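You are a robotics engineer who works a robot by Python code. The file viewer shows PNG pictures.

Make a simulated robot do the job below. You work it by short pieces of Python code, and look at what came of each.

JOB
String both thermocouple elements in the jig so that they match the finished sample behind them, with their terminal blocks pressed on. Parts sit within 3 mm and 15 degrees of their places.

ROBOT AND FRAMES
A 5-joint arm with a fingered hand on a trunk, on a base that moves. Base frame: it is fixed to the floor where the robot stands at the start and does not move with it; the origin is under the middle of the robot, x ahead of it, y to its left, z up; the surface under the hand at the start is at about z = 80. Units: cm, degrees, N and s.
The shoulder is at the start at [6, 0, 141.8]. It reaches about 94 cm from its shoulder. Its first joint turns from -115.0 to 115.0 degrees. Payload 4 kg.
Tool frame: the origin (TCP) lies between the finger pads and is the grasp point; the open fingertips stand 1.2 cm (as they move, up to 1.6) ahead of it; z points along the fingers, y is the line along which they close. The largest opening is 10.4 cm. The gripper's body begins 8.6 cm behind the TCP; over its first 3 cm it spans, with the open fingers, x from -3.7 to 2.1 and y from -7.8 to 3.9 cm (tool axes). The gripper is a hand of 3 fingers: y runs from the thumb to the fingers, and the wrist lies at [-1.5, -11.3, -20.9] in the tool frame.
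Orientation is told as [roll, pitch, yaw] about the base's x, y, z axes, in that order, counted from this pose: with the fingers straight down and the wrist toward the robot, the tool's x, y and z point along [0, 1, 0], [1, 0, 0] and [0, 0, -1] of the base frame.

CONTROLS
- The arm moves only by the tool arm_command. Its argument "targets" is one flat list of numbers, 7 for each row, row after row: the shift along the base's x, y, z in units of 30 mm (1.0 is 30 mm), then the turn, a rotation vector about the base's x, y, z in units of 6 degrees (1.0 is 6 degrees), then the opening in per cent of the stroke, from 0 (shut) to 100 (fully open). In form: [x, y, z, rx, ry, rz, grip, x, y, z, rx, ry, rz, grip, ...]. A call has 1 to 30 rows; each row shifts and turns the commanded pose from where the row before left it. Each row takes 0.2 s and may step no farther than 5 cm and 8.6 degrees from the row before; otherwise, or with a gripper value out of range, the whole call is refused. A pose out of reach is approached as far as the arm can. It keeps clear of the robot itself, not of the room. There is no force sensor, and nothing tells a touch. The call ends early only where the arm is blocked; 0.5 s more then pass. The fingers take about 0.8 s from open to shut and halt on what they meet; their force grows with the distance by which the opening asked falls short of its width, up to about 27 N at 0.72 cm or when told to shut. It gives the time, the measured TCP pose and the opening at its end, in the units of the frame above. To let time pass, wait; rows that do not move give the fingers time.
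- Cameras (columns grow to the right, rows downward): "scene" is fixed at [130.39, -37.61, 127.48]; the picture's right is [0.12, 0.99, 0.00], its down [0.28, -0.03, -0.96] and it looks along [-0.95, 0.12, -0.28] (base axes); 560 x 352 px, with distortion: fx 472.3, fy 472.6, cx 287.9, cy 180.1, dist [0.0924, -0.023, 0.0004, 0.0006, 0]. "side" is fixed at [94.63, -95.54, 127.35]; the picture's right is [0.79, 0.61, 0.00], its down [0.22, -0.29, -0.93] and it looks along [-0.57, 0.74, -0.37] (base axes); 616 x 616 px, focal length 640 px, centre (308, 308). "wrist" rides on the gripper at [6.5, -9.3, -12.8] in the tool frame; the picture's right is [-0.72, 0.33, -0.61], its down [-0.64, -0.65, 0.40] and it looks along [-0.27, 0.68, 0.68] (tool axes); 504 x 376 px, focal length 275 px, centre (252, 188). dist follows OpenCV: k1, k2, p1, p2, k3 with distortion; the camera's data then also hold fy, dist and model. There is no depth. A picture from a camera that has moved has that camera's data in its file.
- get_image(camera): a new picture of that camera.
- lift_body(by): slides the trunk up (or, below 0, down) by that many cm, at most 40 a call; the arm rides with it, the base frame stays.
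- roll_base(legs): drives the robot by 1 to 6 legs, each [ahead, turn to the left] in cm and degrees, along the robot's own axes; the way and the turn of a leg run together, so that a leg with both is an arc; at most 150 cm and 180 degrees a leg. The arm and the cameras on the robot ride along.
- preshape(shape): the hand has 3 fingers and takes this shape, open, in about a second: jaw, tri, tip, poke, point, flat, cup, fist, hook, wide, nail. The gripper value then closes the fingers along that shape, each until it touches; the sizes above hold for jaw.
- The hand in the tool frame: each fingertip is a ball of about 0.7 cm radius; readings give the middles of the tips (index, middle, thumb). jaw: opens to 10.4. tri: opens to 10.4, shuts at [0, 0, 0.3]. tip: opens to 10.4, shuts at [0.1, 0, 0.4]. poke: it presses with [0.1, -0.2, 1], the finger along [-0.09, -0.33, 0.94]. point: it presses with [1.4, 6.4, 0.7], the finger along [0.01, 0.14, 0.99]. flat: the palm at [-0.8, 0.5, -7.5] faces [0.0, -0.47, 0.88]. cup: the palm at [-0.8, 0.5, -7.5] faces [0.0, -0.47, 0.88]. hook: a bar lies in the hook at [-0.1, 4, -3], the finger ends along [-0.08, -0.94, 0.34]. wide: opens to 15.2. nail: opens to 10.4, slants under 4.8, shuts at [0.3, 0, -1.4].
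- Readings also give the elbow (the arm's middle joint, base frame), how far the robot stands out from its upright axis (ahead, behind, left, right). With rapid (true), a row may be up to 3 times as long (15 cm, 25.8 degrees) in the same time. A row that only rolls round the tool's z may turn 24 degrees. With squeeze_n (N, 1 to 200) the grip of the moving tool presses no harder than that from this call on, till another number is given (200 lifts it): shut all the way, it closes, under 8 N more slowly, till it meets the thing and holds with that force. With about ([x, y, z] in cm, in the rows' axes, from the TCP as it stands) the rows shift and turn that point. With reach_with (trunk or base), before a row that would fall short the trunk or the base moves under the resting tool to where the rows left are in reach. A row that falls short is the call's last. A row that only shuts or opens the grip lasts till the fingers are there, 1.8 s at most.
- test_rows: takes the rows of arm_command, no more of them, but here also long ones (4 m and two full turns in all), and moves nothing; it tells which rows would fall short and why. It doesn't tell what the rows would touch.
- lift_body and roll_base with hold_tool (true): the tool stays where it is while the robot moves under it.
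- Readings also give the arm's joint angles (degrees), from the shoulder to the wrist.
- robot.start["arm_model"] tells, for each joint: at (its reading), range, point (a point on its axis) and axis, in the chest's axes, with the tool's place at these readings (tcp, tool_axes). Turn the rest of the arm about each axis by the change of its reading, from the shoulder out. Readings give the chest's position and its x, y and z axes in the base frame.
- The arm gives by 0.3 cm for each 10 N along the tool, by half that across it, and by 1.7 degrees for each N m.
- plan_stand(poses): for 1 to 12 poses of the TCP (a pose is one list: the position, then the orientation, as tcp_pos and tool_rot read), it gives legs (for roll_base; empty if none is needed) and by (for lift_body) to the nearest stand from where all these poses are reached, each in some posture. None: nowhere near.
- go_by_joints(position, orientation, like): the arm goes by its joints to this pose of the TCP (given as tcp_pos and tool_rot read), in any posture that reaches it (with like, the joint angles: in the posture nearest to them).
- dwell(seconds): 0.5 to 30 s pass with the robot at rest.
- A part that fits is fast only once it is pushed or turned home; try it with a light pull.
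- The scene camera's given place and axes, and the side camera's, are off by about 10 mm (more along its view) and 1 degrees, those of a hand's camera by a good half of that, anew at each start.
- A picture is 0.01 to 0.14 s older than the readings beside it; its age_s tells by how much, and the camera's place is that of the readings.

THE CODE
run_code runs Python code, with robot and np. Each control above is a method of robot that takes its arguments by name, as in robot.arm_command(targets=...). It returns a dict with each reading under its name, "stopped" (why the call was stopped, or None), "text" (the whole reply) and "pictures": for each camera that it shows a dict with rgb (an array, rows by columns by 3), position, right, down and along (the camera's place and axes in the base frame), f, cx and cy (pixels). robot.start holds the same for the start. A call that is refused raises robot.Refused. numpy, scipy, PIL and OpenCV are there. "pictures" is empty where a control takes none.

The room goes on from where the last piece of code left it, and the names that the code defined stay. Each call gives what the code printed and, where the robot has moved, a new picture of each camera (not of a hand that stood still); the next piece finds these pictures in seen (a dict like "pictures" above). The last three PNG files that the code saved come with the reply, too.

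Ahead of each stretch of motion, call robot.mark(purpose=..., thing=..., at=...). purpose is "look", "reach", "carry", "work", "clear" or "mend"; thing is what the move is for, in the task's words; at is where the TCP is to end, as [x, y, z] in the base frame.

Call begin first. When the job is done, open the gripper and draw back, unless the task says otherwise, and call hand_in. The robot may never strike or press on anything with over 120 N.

Request:
begin()

```text
The code runs in /workdir/runs/start0.
clock: 0.0
tcp_pos: [34.37, 2.87, 95.49]
tool_rot: [3.3, -28.2, -0.7]
finger_gap: 10.32
shape: jaw
fingertips: [[0.59, 5.78, 0.29], [-1.11, 5.84, 0.42], [0.03, -5.95, 0.23]]
joint angles: [-2.3, 96.5, 0.0, 133.4, 0.0, -115.2, 3.2]
elbow: [39.47, 1.49, 134.15]
trunk travel left (down, up): [-93.1, 5.9]
robot x, y, heading: [0.16, 0.24, -0.1]
stands out: [46.5, 28.6, 32.6, 32.6]
chest position: [0.08, 0.07, 141.85]
chest axes: [[1.0, 0.0, 0.0], [0.0, 1.0, -0.0001], [0.0, 0.0001, 1.0]]
at 0 s; pictures: scene, wrist, side
```

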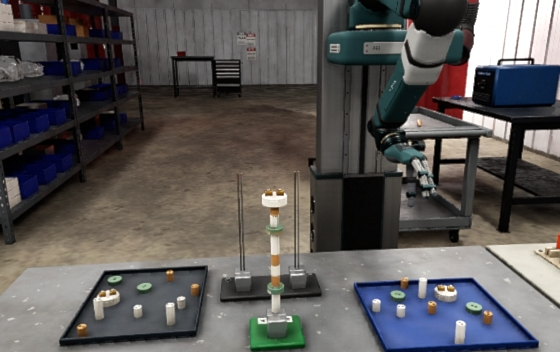

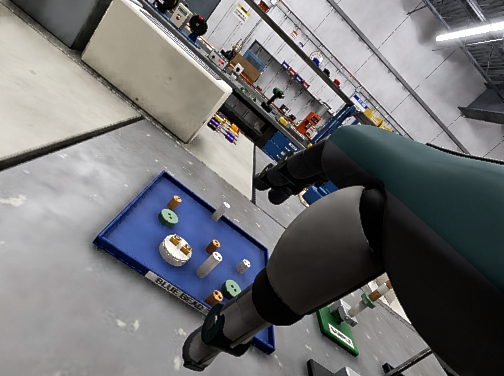

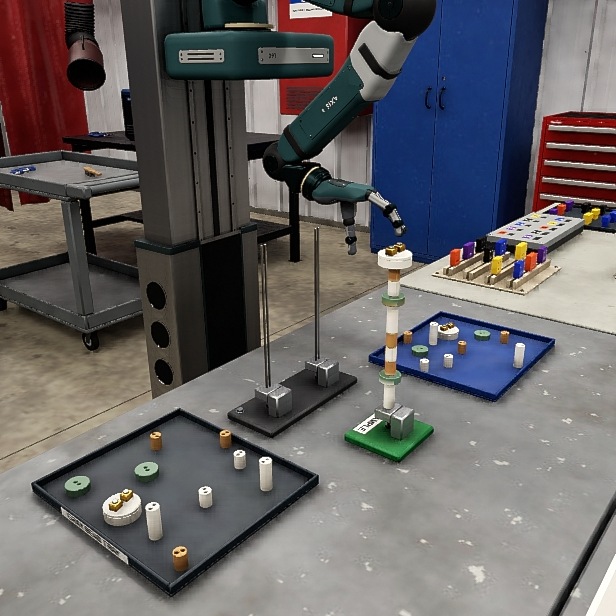

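```python
from PIL import Image
import cv2, json
print(robot.start.keys())
print(robot.start['arm_model'])
for k,v in robot.start['pictures'].items():
    print(k,{a:b for a,b in v.items() if a!='rgb'}, v['rgb'].shape)
P=robot.start['pictures']
def crop(rgb,x0,y0,x1,y1,s,name):
    im=Image.fromarray(rgb[y0:y1,x0:x1]).resize(((x1-x0)*s,(y1-y0)*s),Image.BICUBIC); im.save(name)
crop(P['side']['rgb'],220,210,460,470,5,'a.png')
crop(P['side']['rgb'],20,400,330,600,5,'b.png')
crop(P['scene']['rgb'],200,160,350,352,6,'c.png')
print(robot.start['text'])
```

```text
dict_keys(['stopped', 'text', 'clock', 'tcp_pos', 'tool_rot', 'finger_gap', 'shape', 'fingertips', 'joint angles', 'elbow', 'trunk travel left (down, up)', 'robot x, y, heading', 'stands out', 'chest position', 'chest axes', 'pictures', 'arm_model'])
{'at': [-2.26, 96.55, 0.0, 133.39, 0.0, -115.17, 3.23], 'range': [[-112.0, 112.0], [-18.0, 155.0], [0.0, 0.0], [2.0, 147.0], [0.0, 0.0], [-115.0, 115.0], [-172.0, 172.0]], 'point': [[6.0, -0.01, -9.99], [6.0, -0.01, 0.01], [16.1, 0.39, -1.15], [39.26, 1.3, -7.57], [32.99, 1.06, -17.74], [14.55, 0.33, -33.26], [20.9, 0.58, -36.19]], 'axis': [[0.0, 0.0001, -1.0], [-0.0395, 0.9992, 0.0001], [0.0, 0.0, 0.0], [-0.0395, 0.9992, 0.0001], [0.0, 0.0, 0.0], [-0.0395, 0.9992, 0.0001], [0.9073, 0.0359, -0.4189]], 'slides': [False, False, False, False, False, False, False], 'tcp': [34.39, 2.82, -46.24], 'tool_axes': [[-0.0159, 0.9986, 0.0512], [0.8816, -0.0102, 0.4719], [0.4718, 0.0526, -0.8802]]}
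scene {'position': array([130.39, -37.61, 127.48]), 'right': array([0.1211, 0.9926, 0.    ]), 'down': array([ 0.2768, -0.0338, -0.9603]), 'along': array([-0.9533,  0.1163, -0.2788]), 'f': 472.3, 'cx': 287.9, 'cy': 180.1, 'fy': 472.6, 'dist': array([ 0.0924, -0.023 ,  0.0004,  0.0006,  0.    ]), 'model': 'radial', 'age_s': 0.053} (352, 560, 3)
wrist {'position': array([ 20.18,   8.69, 102.8 ]), 'right': array([ 0.0092, -0.7546,  0.6561]), 'down': array([-0.3756, -0.6107, -0.6971]), 'along': array([ 0.9267, -0.2401, -0.289 ]), 'f': 274.9, 'cx': 252.0, 'cy': 188.0, 'age_s': 0.039} (376, 504, 3)
side {'position': array([ 94.63, -95.54, 127.35]), 'right': array([0.7902, 0.6129, 0.    ]), 'down': array([ 0.2238, -0.2886, -0.9309]), 'along': array([-0.5705,  0.7356, -0.3652]), 'f': 639.5, 'cx': 308.0, 'cy': 308.0, 'age_s': 0.047} (616, 616, 3)
clock: 0.0
tcp_pos: [34.37, 2.87, 95.49]
tool_rot: [3.3, -28.2, -0.7]
finger_gap: 10.32
shape: jaw
fingertips: [[0.59, 5.78, 0.29], [-1.11, 5.84, 0.42], [0.03, -5.95, 0.23]]
joint angles: [-2.3, 96.5, 0.0, 133.4, 0.0, -115.2, 3.2]
elbow: [39.47, 1.49, 134.15]
trunk travel left (down, up): [-93.1, 5.9]
robot x, y, heading: [0.16, 0.24, -0.1]
stands out: [46.5, 28.6, 32.6, 32.6]
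chest position: [0.08, 0.07, 141.85]
chest axes: [[1.0, 0.0, 0.0], [0.0, 1.0, -0.0001], [0.0, 0.0001, 1.0]]
at 0 s; pictures: a.png, b.png, c.png
```

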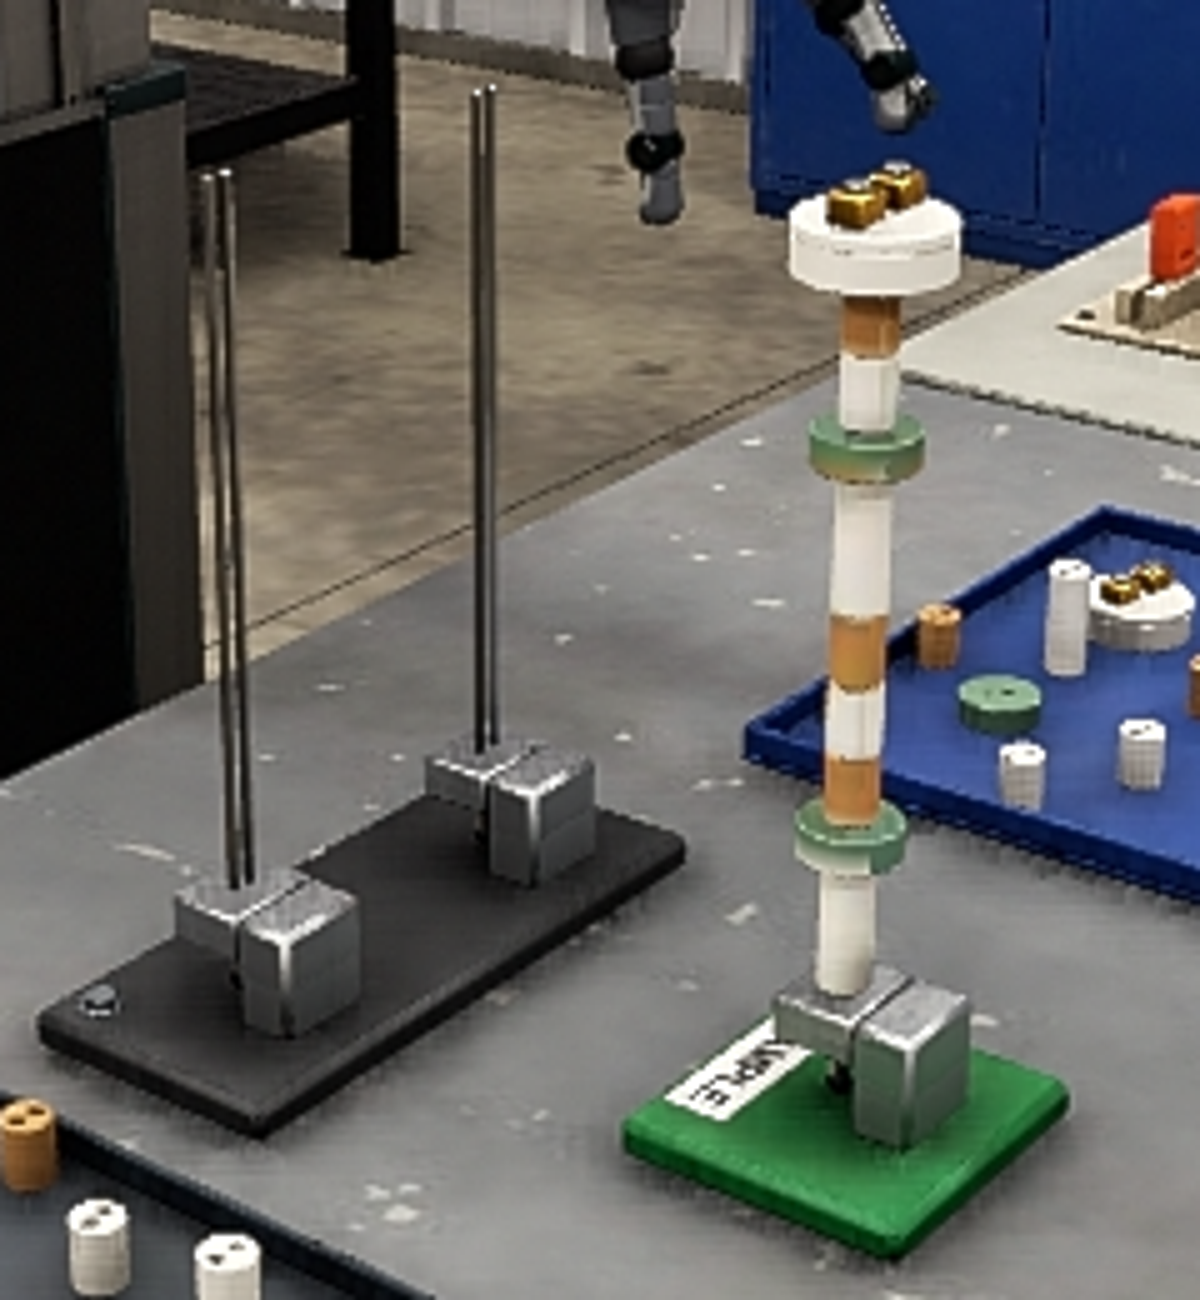

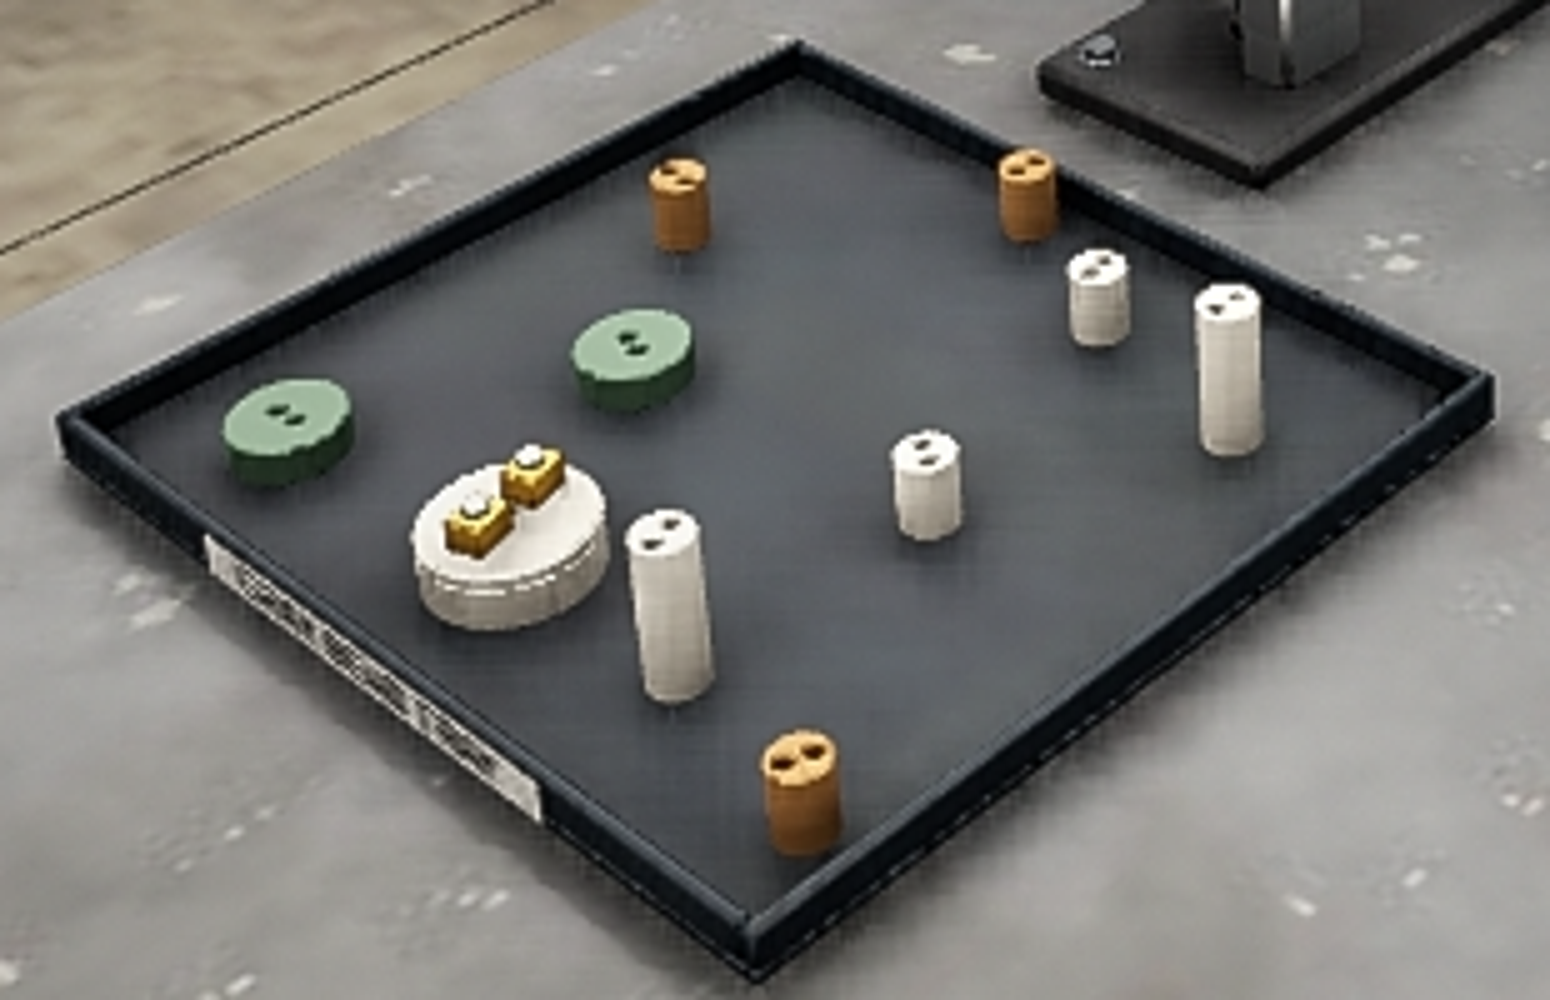

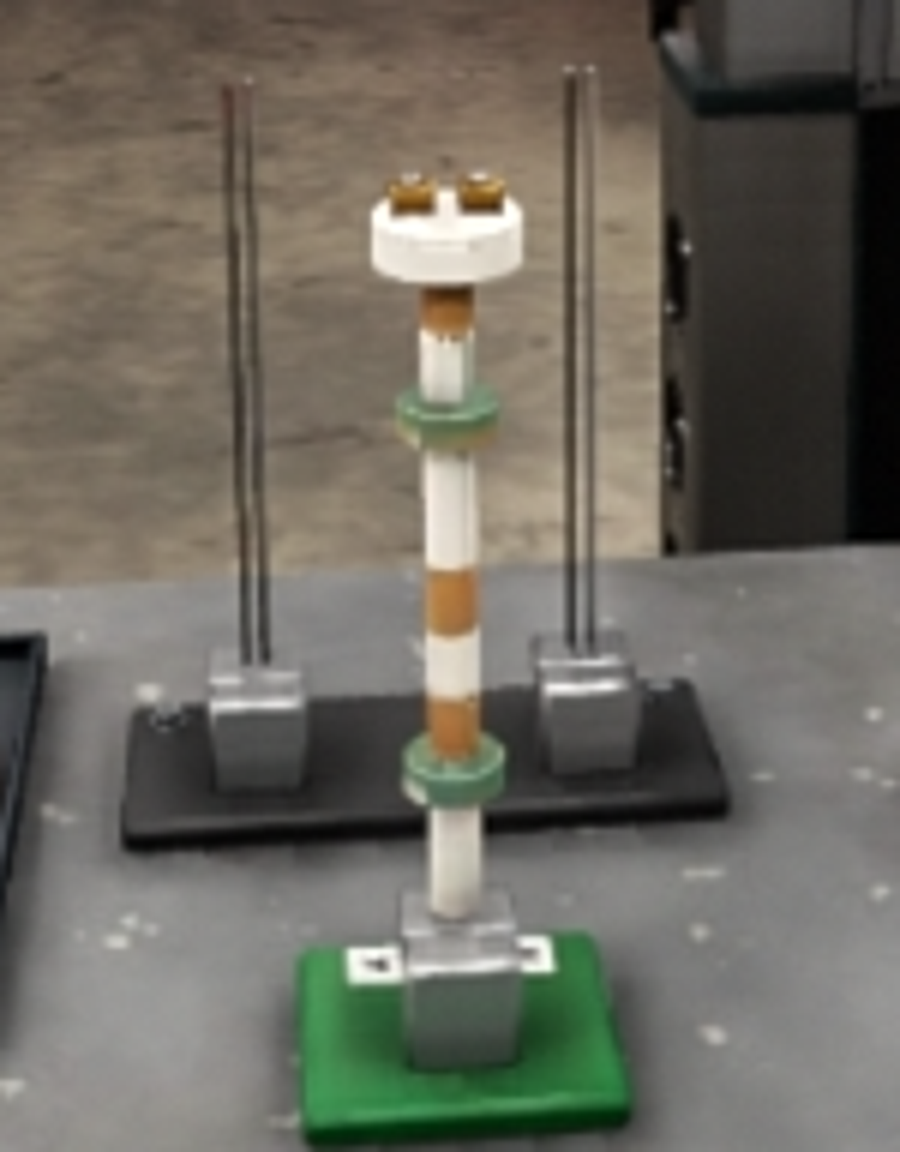

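```python
import time
def avg(cam,n=8):
    acc=None
    for i in range(n):
        r=robot.get_image(camera=cam); p=r['pictures'][cam]
        acc=p['rgb'].astype(np.float32) if acc is None else acc+p['rgb']
    q=dict(p); q['rgb']=acc/n
    return q
t=time.time()
A0={c:avg(c,8) for c in ['scene','side','wrist']}
print(time.time()-t)
for c in A0: print(c, np.std(A0[c]['rgb']-P[c]['rgb']))
def crop(rgb,x0,y0,x1,y1,s,name=None,gamma=1.0):
    a=np.clip(rgb[y0:y1,x0:x1].astype(np.float32),0,255)
    a=255*(a/255)**gamma
    a=cv2.resize(a,((x1-x0)*s,(y1-y0)*s),interpolation=cv2.INTER_CUBIC)
    a=np.clip(a,0,255).astype(np.uint8)
    if name: Image.fromarray(a).save(name)
    return a
crop(A0['side']['rgb'],360,300,570,410,7,'a.png')
crop(A0['wrist']['rgb'],85,160,290,360,6,'b.png')
crop(A0['scene']['rgb'],345,265,545,352,7,'c.png')
```

```text
6.658292293548584
scene 0.8400635
side 0.8086815
wrist 0.83741134
at 0 s; pictures: a.png, b.png, c.png
```

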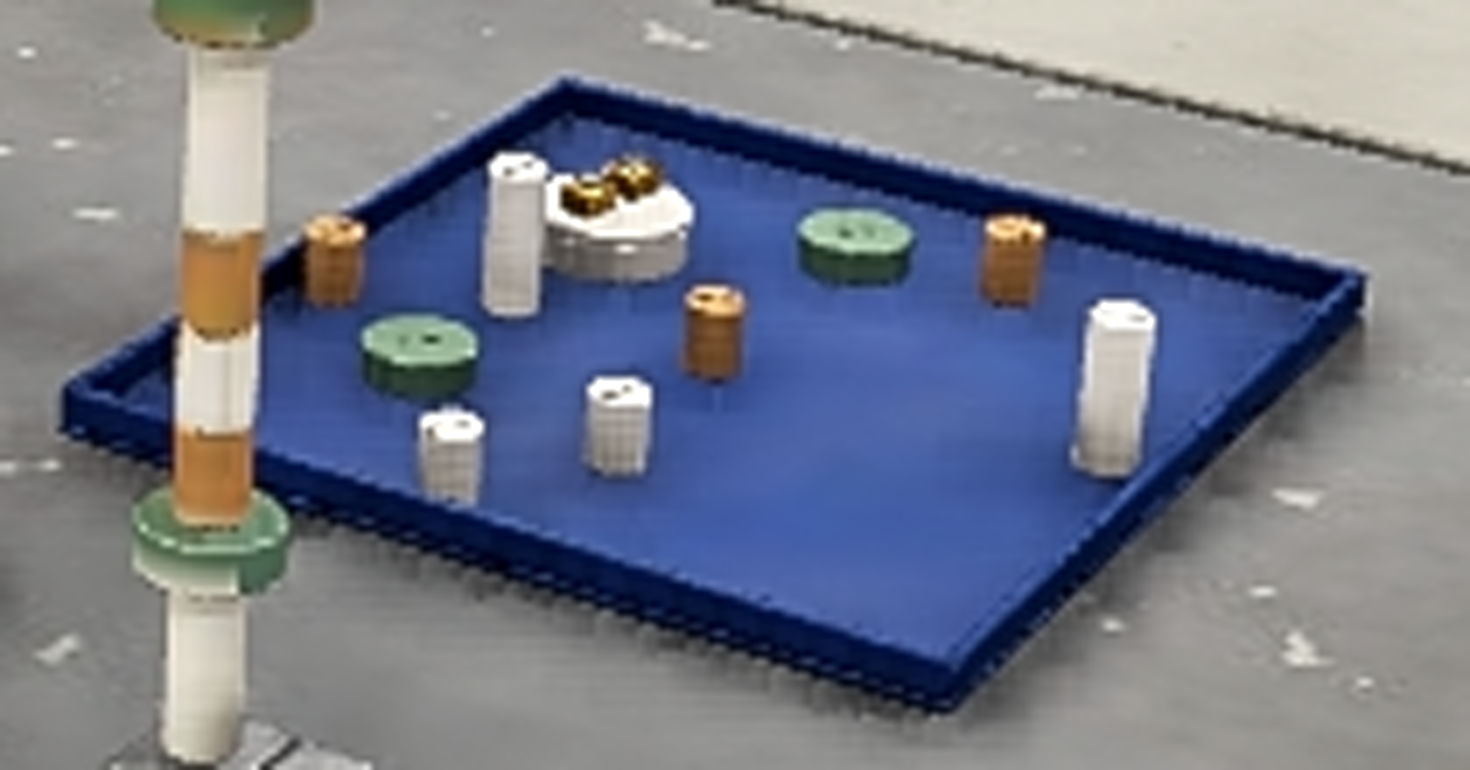

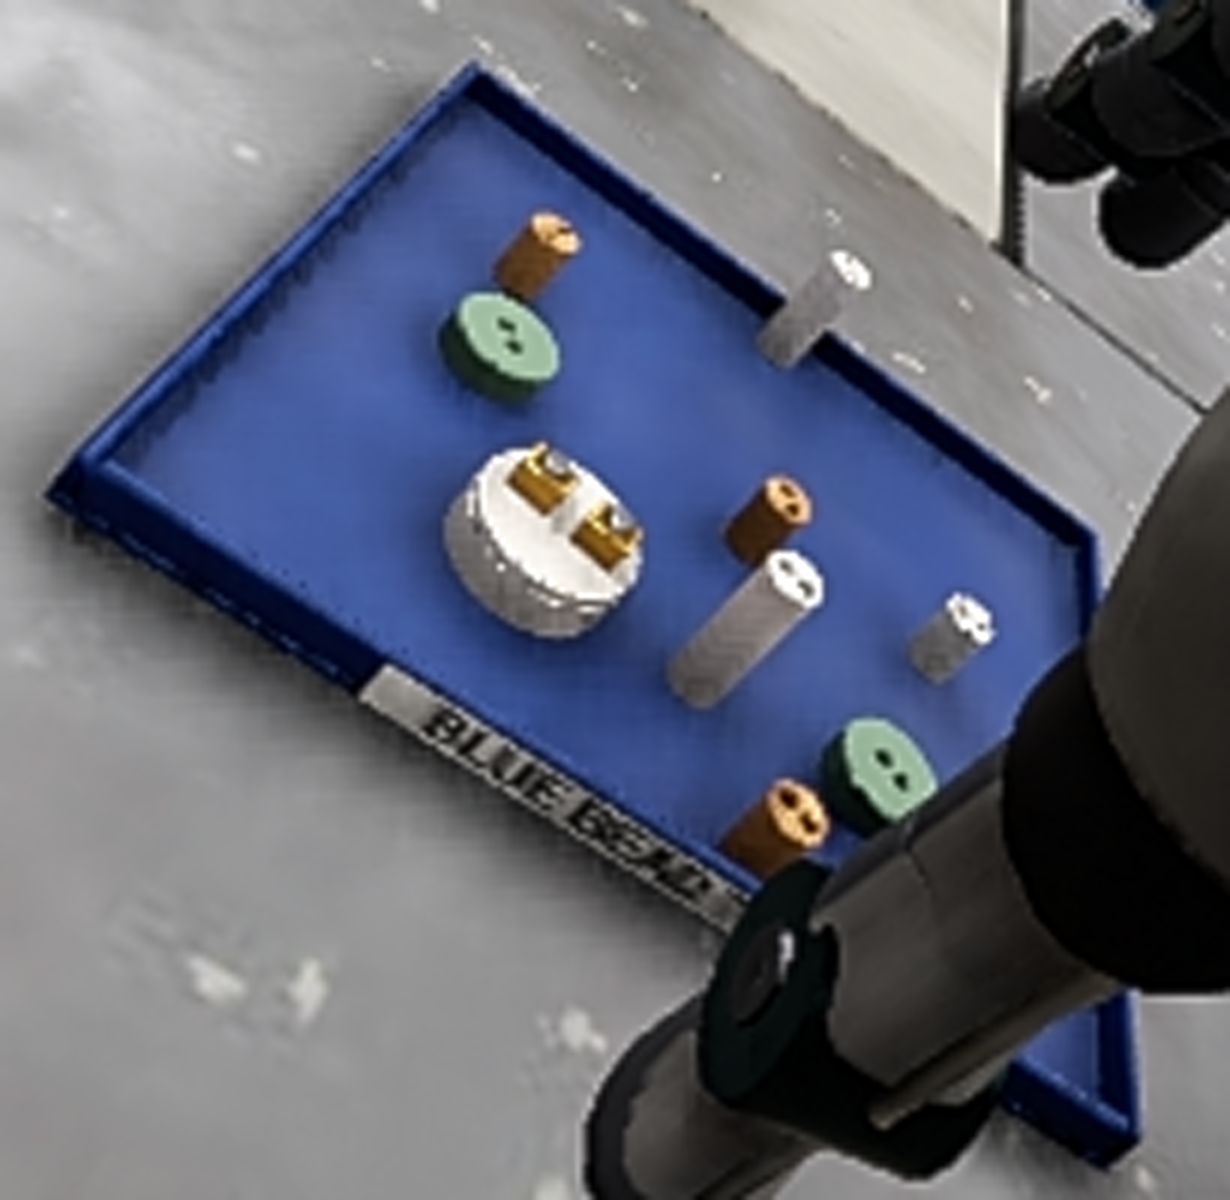

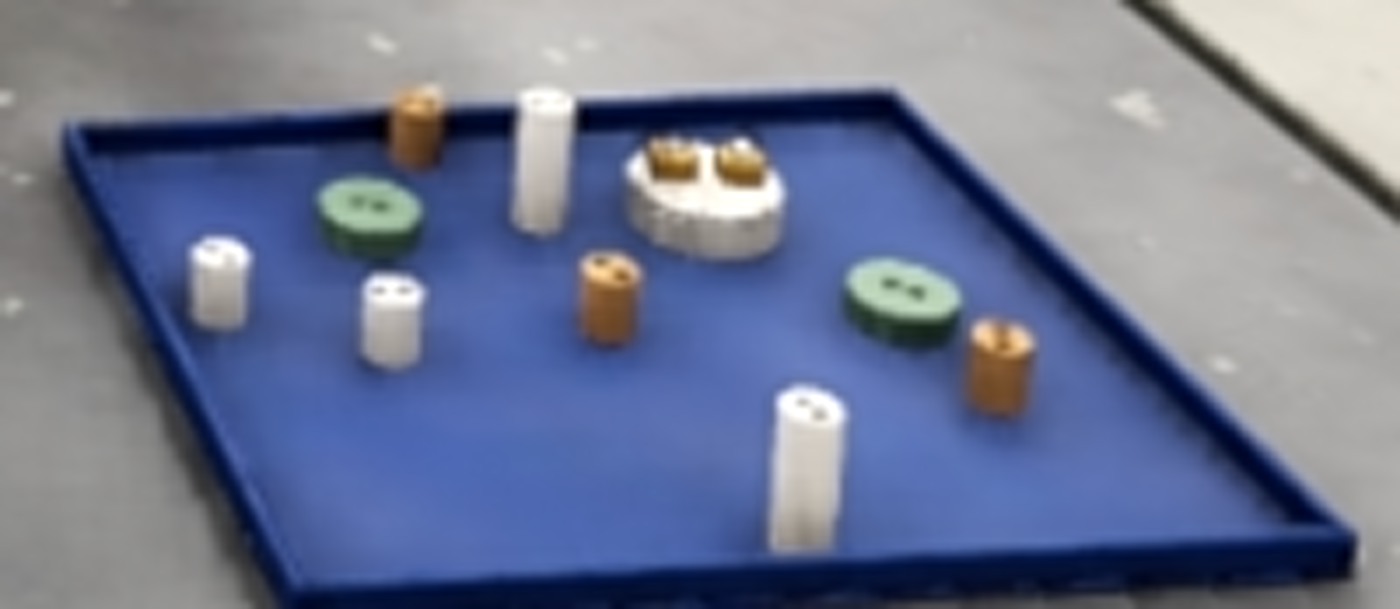

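```python
crop(A0['scene']['rgb'],50,255,220,352,8,'a.png')
crop(A0['scene']['rgb'],360,110,460,210,10,'b.png')
crop(A0['side']['rgb'],300,170,430,280,10,'c.png')
```

```text
at 0 s; pictures: a.png, b.png, c.png
```

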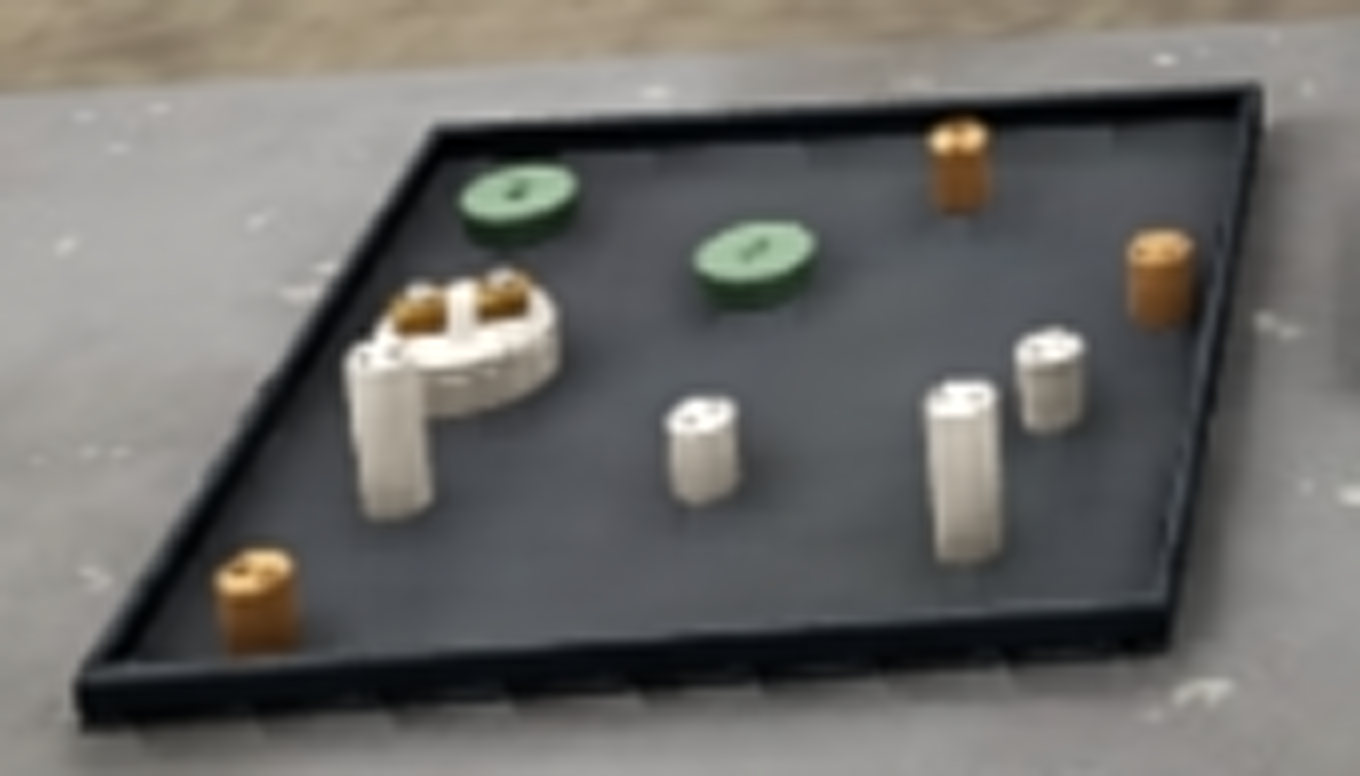

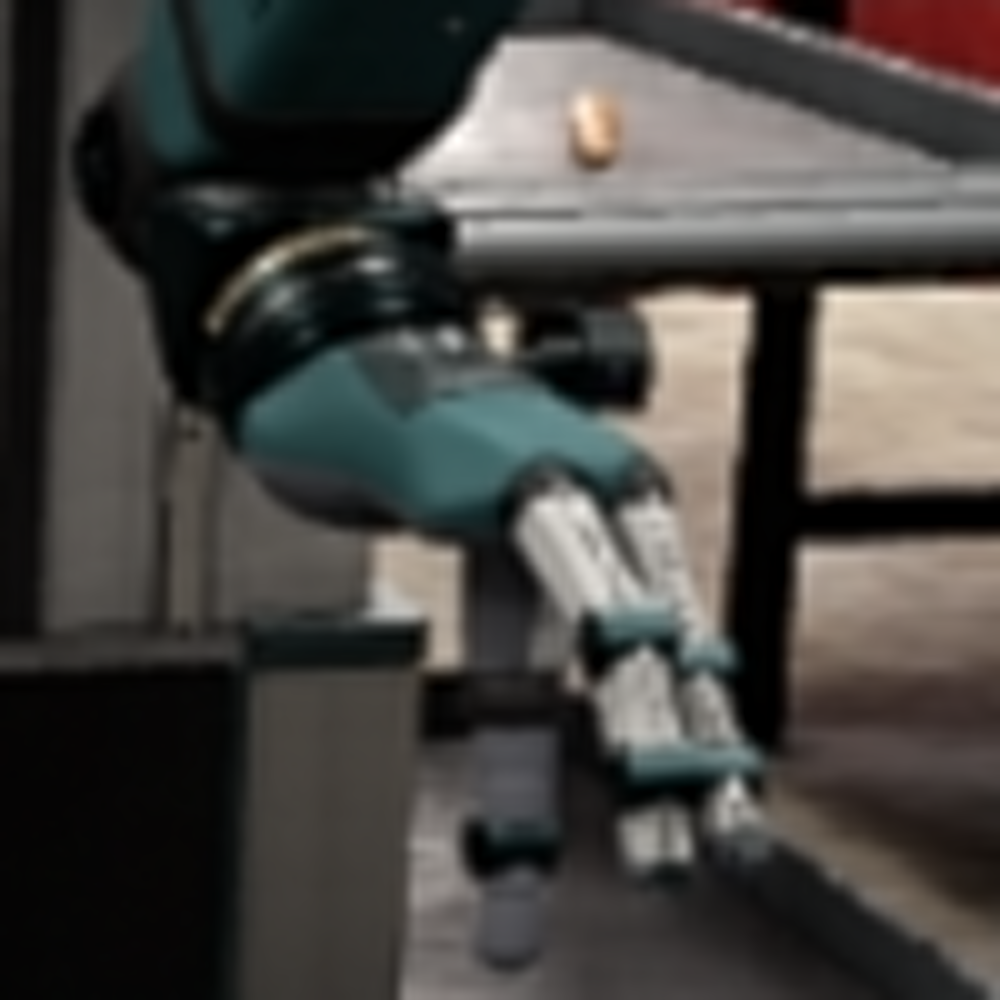

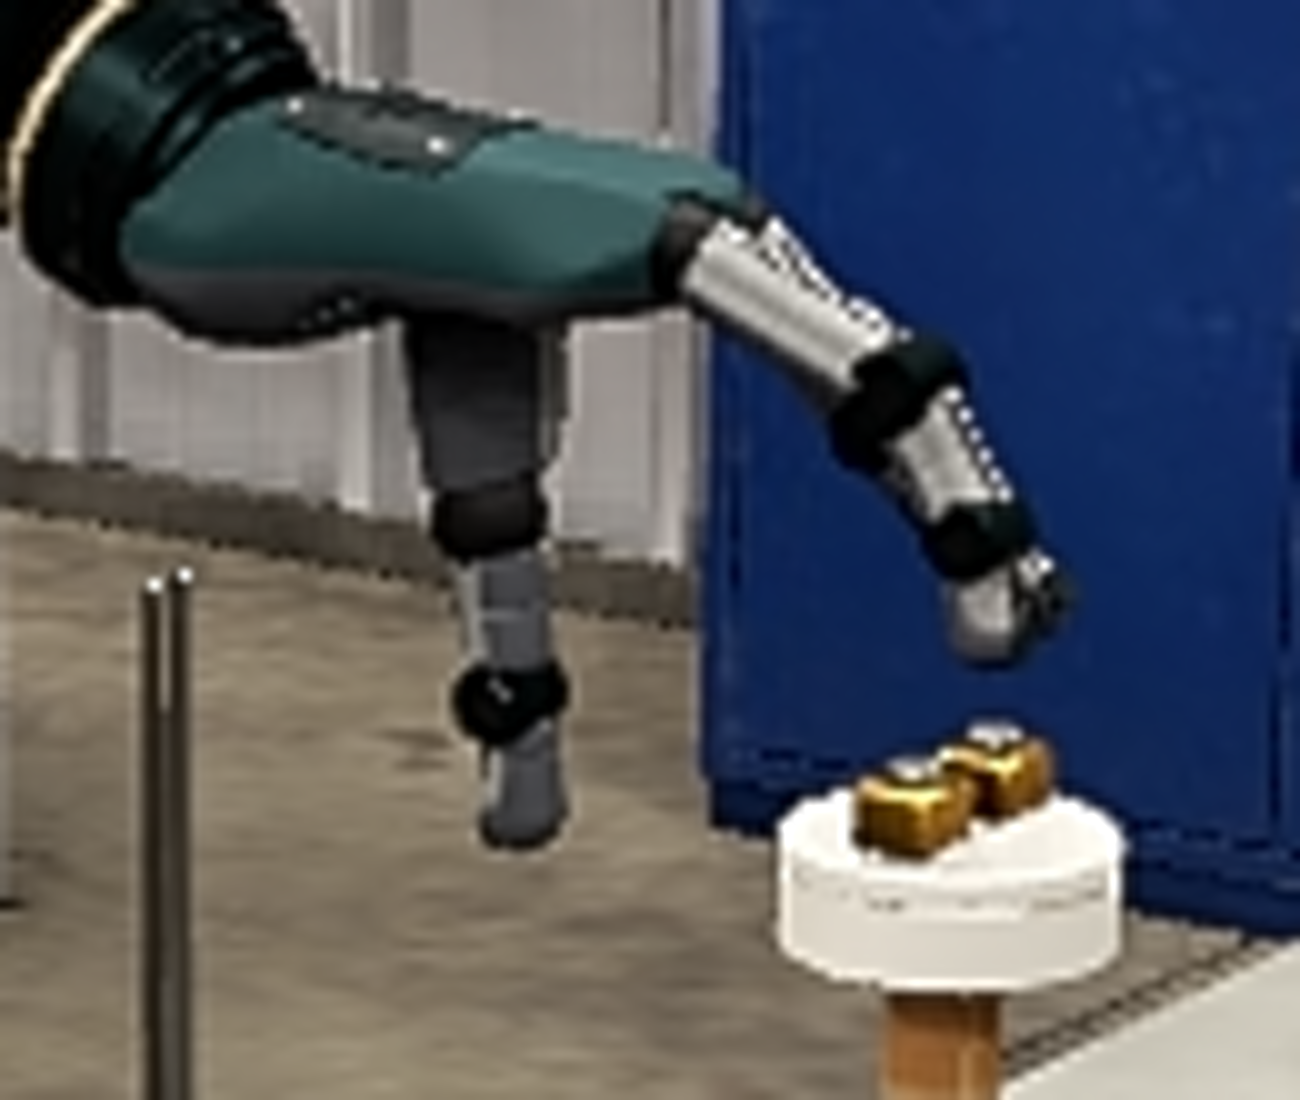

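```python
from scipy.spatial.transform import Rotation as Rot
from scipy.optimize import least_squares
np.set_printoptions(precision=3,suppress=True,linewidth=160)
R0=np.array([[0,1,0],[1,0,0],[0,0,-1.]]).T
def toolR(rpy): return Rot.from_euler('xyz',rpy,degrees=True).as_matrix()@R0
def rpy_of(R): return Rot.from_matrix(R@R0.T).as_euler('xyz',degrees=True)
print(toolR(robot.start['tool_rot']).T)
def orth(M):
    u,s,vt=np.linalg.svd(M); return u@vt
def cam_of(p):
    R=orth(np.array([p['right'],p['down'],p['along']]).T)
    return dict(R=R,t=np.array(p['position'],float),f=p['f'],fy=p.get('fy',p['f']),cx=p['cx'],cy=p['cy'],dist=p.get('dist',None))
def adj(c,d):
    c=dict(c); c['t']=c['t']+c['R']@d[:3]; c['R']=c['R']@Rot.from_rotvec(np.radians(d[3:6])).as_matrix(); return c
def proj(c,X):
    X=np.asarray(X,float); q=(X-c['t'])@c['R']; x=q[...,0]/q[...,2]; y=q[...,1]/q[...,2]
    if c['dist'] is not None:
        k1,k2,p1,p2,k3=c['dist']; r2=x*x+y*y; s=1+k1*r2+k2*r2**2+k3*r2**3
        x,y=x*s+2*p1*x*y+p2*(r2+2*x*x), y*s+p1*(r2+2*y*y)+2*p2*x*y
    return np.stack([c['f']*x+c['cx'],c['fy']*y+c['cy']],-1)
def ray(c,uv):
    uv=np.asarray(uv,float); x=(uv[...,0]-c['cx'])/c['f']; y=(uv[...,1]-c['cy'])/c['fy']
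    if c['dist'] is not None:
        k1,k2,p1,p2,k3=c['dist']; x0,y0=x.copy(),y.copy()
        for i in range(10):
            r2=x*x+y*y; s=1+k1*r2+k2*r2**2+k3*r2**3
            x,y=(x0-(2*p1*x*y+p2*(r2+2*x*x)))/s,(y0-(p1*(r2+2*y*y)+2*p2*x*y))/s
    d=np.stack([x,y,np.ones_like(x)],-1)@c['R'].T
    return d/np.linalg.norm(d,axis=-1,keepdims=True)
def onz(c,uv,z):
    d=ray(c,uv); return c['t']+d*((z-c['t'][2])/d[...,2])[...,None]
def tri(obs):
    A=np.zeros((3,3));b=np.zeros(3)
    for c,uv in obs:
        d=ray(c,uv); M=np.eye(3)-np.outer(d,d); A+=M;b+=M@c['t']
    return np.linalg.solve(A,b)
C0={k:cam_of(P[k]) for k in P}
OBS=[]
def add(cam,x0,y0,s,d):
    for k,(X,Y) in d.items(): OBS.append((cam,k,np.array([x0+X/s,y0+Y/s])))
add('side',360,300,7,dict(O1=(335,230),L1=(517,167),s1a=(590,183),s1b=(634,166),G1=(420,342),W1=(452,425),W2=(619,391),O2=(715,299),G2=(857,233),O3=(1015,229),L2=(1122,315),tA=(68,385),tB=(565,78),tC=(1364,275),tD=(950,668)))
add('scene',345,265,7,dict(O1=(418,100),L1=(546,102),s1a=(673,145),s1b=(742,148),G1=(370,204),W1=(220,252),W2=(393,290),O2=(611,268),G2=(903,287),O3=(1002,337),L2=(811,406),tA=(68,125),tB=(893,90),tC=(1353,535),tD=(287,597)))
add('wrist',85,160,6,dict(O3=(556,233),G2=(509,336),L2=(851,270),O2=(787,499),L1=(796,578),W2=(970,617),G1=(891,769),O1=(800,812),s1b=(557,464),s1a=(618,521),tC=(475,64),tD=(1091,535)))
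add('side',20,400,5,dict(O4=(679,174),O5=(1027,165),W3=(1098,266),L3=(1227,300),G3=(633,343),G4=(287,414),W4=(926,451),L4=(663,533),O6=(799,757),s2a=(475,502),s2b=(532,457),tE=(60,417),tF=(798,42),tG=(1492,378),tH=(752,938)))
add('scene',50,255,8,dict(O4=(958,135),O5=(1161,246),W3=(1050,347),L3=(961,397),G3=(755,250),G4=(519,191),W4=(702,414),L4=(383,357),O6=(256,570),s2a=(421,293),s2b=(503,277),tE=(436,130),tF=(1260,87),tG=(1168,602),tH=(80,684)))
add('side',220,210,5,dict(wRa=(207,177),wRb=(226,172),wLa=(476,92),wLb=(492,87),bRa=(234,888),bRb=(250,882),bLa=(480,750),bLb=(495,744),s3a=(856,185),s3b=(898,167),bolt=(99,998)))
add('scene',200,160,6,dict(wRa=(227,83),wRb=(248,80),wLa=(570,70),wLb=(591,68),bRa=(246,664),bRb=(266,663),bLa=(572,647),bLb=(591,646),s3a=(412,180),s3b=(481,178),bolt=(165,715)))
add('scene',360,110,10,dict(th=(510,935),mi=(658,852),ix=(740,838)))
add('side',300,170,10,dict(th=(522,810),mi=(985,625),ix=(1033,600)))
S=robot.start; Rs=toolR(S['tool_rot'])
FIX={n:np.array(S['tcp_pos'])+Rs@np.array(t) for n,t in zip(['ix','mi','th'],S['fingertips'])}
names=sorted({k for _,k,_ in OBS}-set(FIX))
X0=np.array([tri([(C0[c],uv) for c,k,uv in OBS if k==n]) for n in names])
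cams=['scene','side','wrist']
groups=[[n for n in names if n[0] in 'OW'],[n for n in names if n[0]=='L'],[n for n in names if n[0]=='G'],[n for n in names if n[0]=='t'],['s1a','s1b','s2a','s2b'],['bRa','bRb','bLa','bLb']]
def res(v):
    cs={c:adj(C0[c],v[6*i:6*i+6]) for i,c in enumerate(cams)}
    X=dict(zip(names,v[18:].reshape(-1,3))); X.update(FIX)
    r=[]
    for c,k,uv in OBS: r+=list((proj(cs[c],X[k])-uv)/(0.3 if k not in FIX and k[0]!='t' else 0.6))
    r+=list(v[:12]/np.array([.7,.7,1.2,.7,.7,.7]*2))+list(v[12:18]/0.4)
    for g in groups:
        z=np.array([X[n][2] for n in g]); r+=list((z-z.mean())/0.02)
    return np.array(r)
sol=least_squares(res,np.r_[np.zeros(18),X0.ravel()])
print(sol.cost, sol.x[:18].reshape(3,6))
X=dict(zip(names,sol.x[18:].reshape(-1,3)))
CAM={c:adj(C0[c],sol.x[6*i:6*i+6]) for i,c in enumerate(cams)}
for n in names: print(n,X[n],[(c,np.round(proj(CAM[c],X[n])-uv,1).tolist()) for c,k,uv in OBS if k==n])
for n in FIX: print(n,FIX[n],[(c,np.round(proj(CAM[c],FIX[n])-uv,1).tolist()) for c,k,uv in OBS if k==n])
```

```text
[[-0.015  0.999  0.051]
 [ 0.881 -0.011  0.473]
 [ 0.472  0.052 -0.88 ]]
23.198754019410693 [[ 0.164 -0.582  0.627  0.374 -0.356  0.278]
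 [ 0.14   0.874  1.035  0.303  0.009  0.438]
 [ 0.137 -0.231 -0.233 -0.042  0.398  0.123]]
G1 [49.631 -6.832 81.236] [('side', [0.1, -0.1]), ('scene', [-0.2, 0.0]), ('wrist', [-0.1, 0.0])]
G2 [55.243  5.522 81.234] [('side', [-0.1, -0.1]), ('scene', [0.0, 0.1]), ('wrist', [0.0, -0.1])]
G3 [ 39.97  -56.261  81.236] [('side', [0.0, 0.0]), ('scene', [0.0, -0.0])]
G4 [ 35.812 -62.839  81.237] [('side', [-0.0, 0.0]), ('scene', [0.0, -0.0])]
L1 [49.46  -1.91  84.031] [('side', [0.1, 0.1]), ('scene', [-0.1, -0.3]), ('wrist', [-0.0, -0.0])]
L2 [64.415 -1.713 84.043] [('side', [-0.1, 0.2]), ('scene', [-0.1, 0.1]), ('wrist', [-0.2, -0.1])]
L3 [ 52.826 -49.482  84.036] [('side', [-0.0, 0.1]), ('scene', [0.1, -0.0])]
L4 [ 49.028 -62.507  84.029] [('side', [0.1, -0.0]), ('scene', [-0.1, -0.2])]
O1 [45.677 -4.057 82.147] [('side', [-0.1, 0.0]), ('scene', [-0.1, 0.1]), ('wrist', [-0.1, -0.1])]
O2 [54.993 -2.292 82.143] [('side', [0.0, 0.0]), ('scene', [0.0, -0.1]), ('wrist', [0.0, 0.0])]
O3 [59.09   5.976 82.142] [('side', [-0.0, 0.1]), ('scene', [-0.0, -0.1]), ('wrist', [0.0, -0.1])]
O4 [ 36.253 -51.677  82.149] [('side', [-0.1, 0.0]), ('scene', [0.1, 0.2])]
O5 [ 42.986 -46.023  82.141] [('side', [0.0, -0.1]), ('scene', [-0.1, 0.0])]
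O6 [ 54.339 -63.815  82.143] [('side', [-0.0, -0.1]), ('scene', [-0.1, 0.2])]
W1 [ 53.227 -12.171  82.147] [('side', [-0.1, -0.0]), ('scene', [0.1, 0.1])]
W2 [55.449 -8.285 82.144] [('side', [0.1, -0.0]), ('scene', [0.0, -0.1]), ('wrist', [0.0, 0.1])]
W3 [ 47.537 -48.234  82.143] [('side', [0.0, -0.0]), ('scene', [-0.0, -0.0])]
W4 [ 49.42  -55.732  82.144] [('side', [-0.0, -0.1]), ('scene', [-0.0, 0.1])]
bLa [ 42.219 -25.843  84.338] [('side', [0.0, 0.2]), ('scene', [0.1, -0.3])]
bLb [ 42.302 -25.208  84.338] [('side', [0.0, 0.1]), ('scene', [0.0, -0.1])]
bRa [ 42.043 -36.853  84.342] [('side', [-0.0, 0.3]), ('scene', [0.2, -0.2])]
bRb [ 42.103 -36.236  84.335] [('side', [0.1, -0.1]), ('scene', [-0.1, -0.1])]
bolt [ 39.477 -39.699  81.338] [('side', [0.0, 0.2]), ('scene', [0.0, -0.2])]
s1a [49.69   1.739 82.539] [('side', [-0.0, -0.4]), ('scene', [0.1, 0.2]), ('wrist', [0.1, 0.0])]
s1b [50.091  3.47  82.544] [('side', [0.2, -0.5]), ('scene', [-0.1, 0.3]), ('wrist', [-0.0, 0.1])]
s2a [ 43.449 -63.167  82.554] [('side', [-0.1, 0.2]), ('scene', [0.3, -0.0])]
s2b [ 43.11  -61.429  82.551] [('side', [-0.1, -0.1]), ('scene', [0.1, 0.4])]
s3a [ 57.982 -32.166 105.916] [('side', [0.0, 0.0]), ('scene', [0.0, -0.0])]
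s3b [ 58.041 -30.333 105.938] [('side', [0.0, 0.1]), ('scene', [0.0, -0.2])]
tA [ 44.128 -13.83   81.128] [('side', [-0.2, 0.3]), ('scene', [0.3, 0.1])]
tB [44.518 10.839 81.127] [('side', [-0.1, 0.5]), ('scene', [0.2, -0.2])]
tC [66.245 10.441 81.133] [('side', [-0.3, 0.5]), ('scene', [0.1, 0.3]), ('wrist', [-0.3, 0.2])]
tD [ 65.939 -14.389  81.121] [('side', [0.3, 0.3]), ('scene', [0.7, -0.7]), ('wrist', [0.9, 0.4])]
tE [ 31.577 -65.967  81.125] [('side', [0.1, -0.1]), ('scene', [-0.2, -0.2])]
tF [ 32.232 -44.19   81.125] [('side', [0.1, -0.1]), ('scene', [-0.2, -0.2])]
tG [ 56.901 -44.919  81.125] [('side', [-0.0, -0.3]), ('scene', [-0.2, 0.3])]
tH [ 56.262 -66.765  81.123] [('side', [0.1, -0.2]), ('scene', [-0.3, -0.1])]
wLa [ 42.15  -25.861 104.536] [('side', [-0.0, -0.1]), ('scene', [-0.0, 0.1])]
wLb [ 42.198 -25.187 104.563] [('side', [-0.0, -0.2]), ('scene', [-0.0, 0.2])]
wRa [ 41.943 -36.838 104.511] [('side', [0.0, 0.1]), ('scene', [0.0, -0.2])]
wRb [ 41.998 -36.18  104.532] [('side', [-0.0, -0.1]), ('scene', [-0.0, 0.2])]
ix [39.592  3.412 97.996] [('scene', [-0.4, 0.2]), ('side', [-0.5, -0.3])]
mi [39.732  1.72  97.824] [('scene', [0.1, 0.1]), ('side', [0.1, 0.2])]
th [29.235  2.976 92.477] [('scene', [0.4, -0.0]), ('side', [0.3, -0.3])]
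at 0 s; pictures: none, as the robot has not moved
```

```python
def samp(rgb,uv):
    return cv2.remap(rgb.astype(np.float32),(uv[...,0]-0.5).astype(np.float32),(uv[...,1]-0.5).astype(np.float32),cv2.INTER_CUBIC)
def rect(c,rgb,ctr,half=1.0,n=160):
    g=(np.arange(n)+0.5)/n*2*half-half
    # picture: up = +x, left = +y
    YY,XX=np.meshgrid(-g,-g)
    W=np.stack([ctr[0]+XX,ctr[1]+YY,np.full_like(XX,ctr[2])],-1)
    return np.clip(samp(rgb,proj(c,W)),0,255).astype(np.uint8)
def sheet(ns,cams_,name):
    rows=[]
    for c in cams_:
        row=[]
        for n in ns:
            a=rect(CAM[c],A0[c]['rgb'],X[n],1.0,150).copy(); cv2.putText(a,n,(2,14),0,0.5,(255,0,0),1); row.append(a)
        rows.append(np.hstack(row))
    Image.fromarray(np.vstack(rows)).save(name)
blue=['L1','L2','G1','G2','O1','O2','O3','W1','W2']; dark=['L3','L4','G3','G4','O4','O5','O6','W3','W4']
sheet(blue,['scene','side','wrist'],'a.png'); sheet(dark,['scene','side'],'b.png')
def vert(c,rgb,ctr,z0,z1,half=2.5,ppc=50):
    d=np.array(ctr[:2])-c['t'][:2]; d/=np.linalg.norm(d); r=np.array([d[1],-d[0]])
    u=np.arange(-half,half,1/ppc); z=np.arange(z1,z0,-1/ppc)
    U,Z=np.meshgrid(u,z); W=np.stack([ctr[0]+U*r[0],ctr[1]+U*r[1],Z],-1)
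    a=np.clip(samp(rgb,proj(c,W)),0,255).astype(np.uint8).copy()
    for zz in range(int(np.ceil(z0)),int(z1)+1):
        y=int((z1-zz)*ppc); cv2.line(a,(0,y),(12,y),(255,0,0),1); cv2.putText(a,str(zz),(14,y+4),0,0.4,(255,0,0),1)
    return a
sc=(X['s3a']+X['s3b'])/2
Image.fromarray(np.hstack([vert(CAM[c],A0[c]['rgb'],q,79,107) for q in [sc,(X['wLa']+X['wLb'])/2,(X['wRa']+X['wRb'])/2] for c in ['scene','side']])).save('c.png')
```

```text
at 0 s; pictures: a.png, b.png, c.png
```

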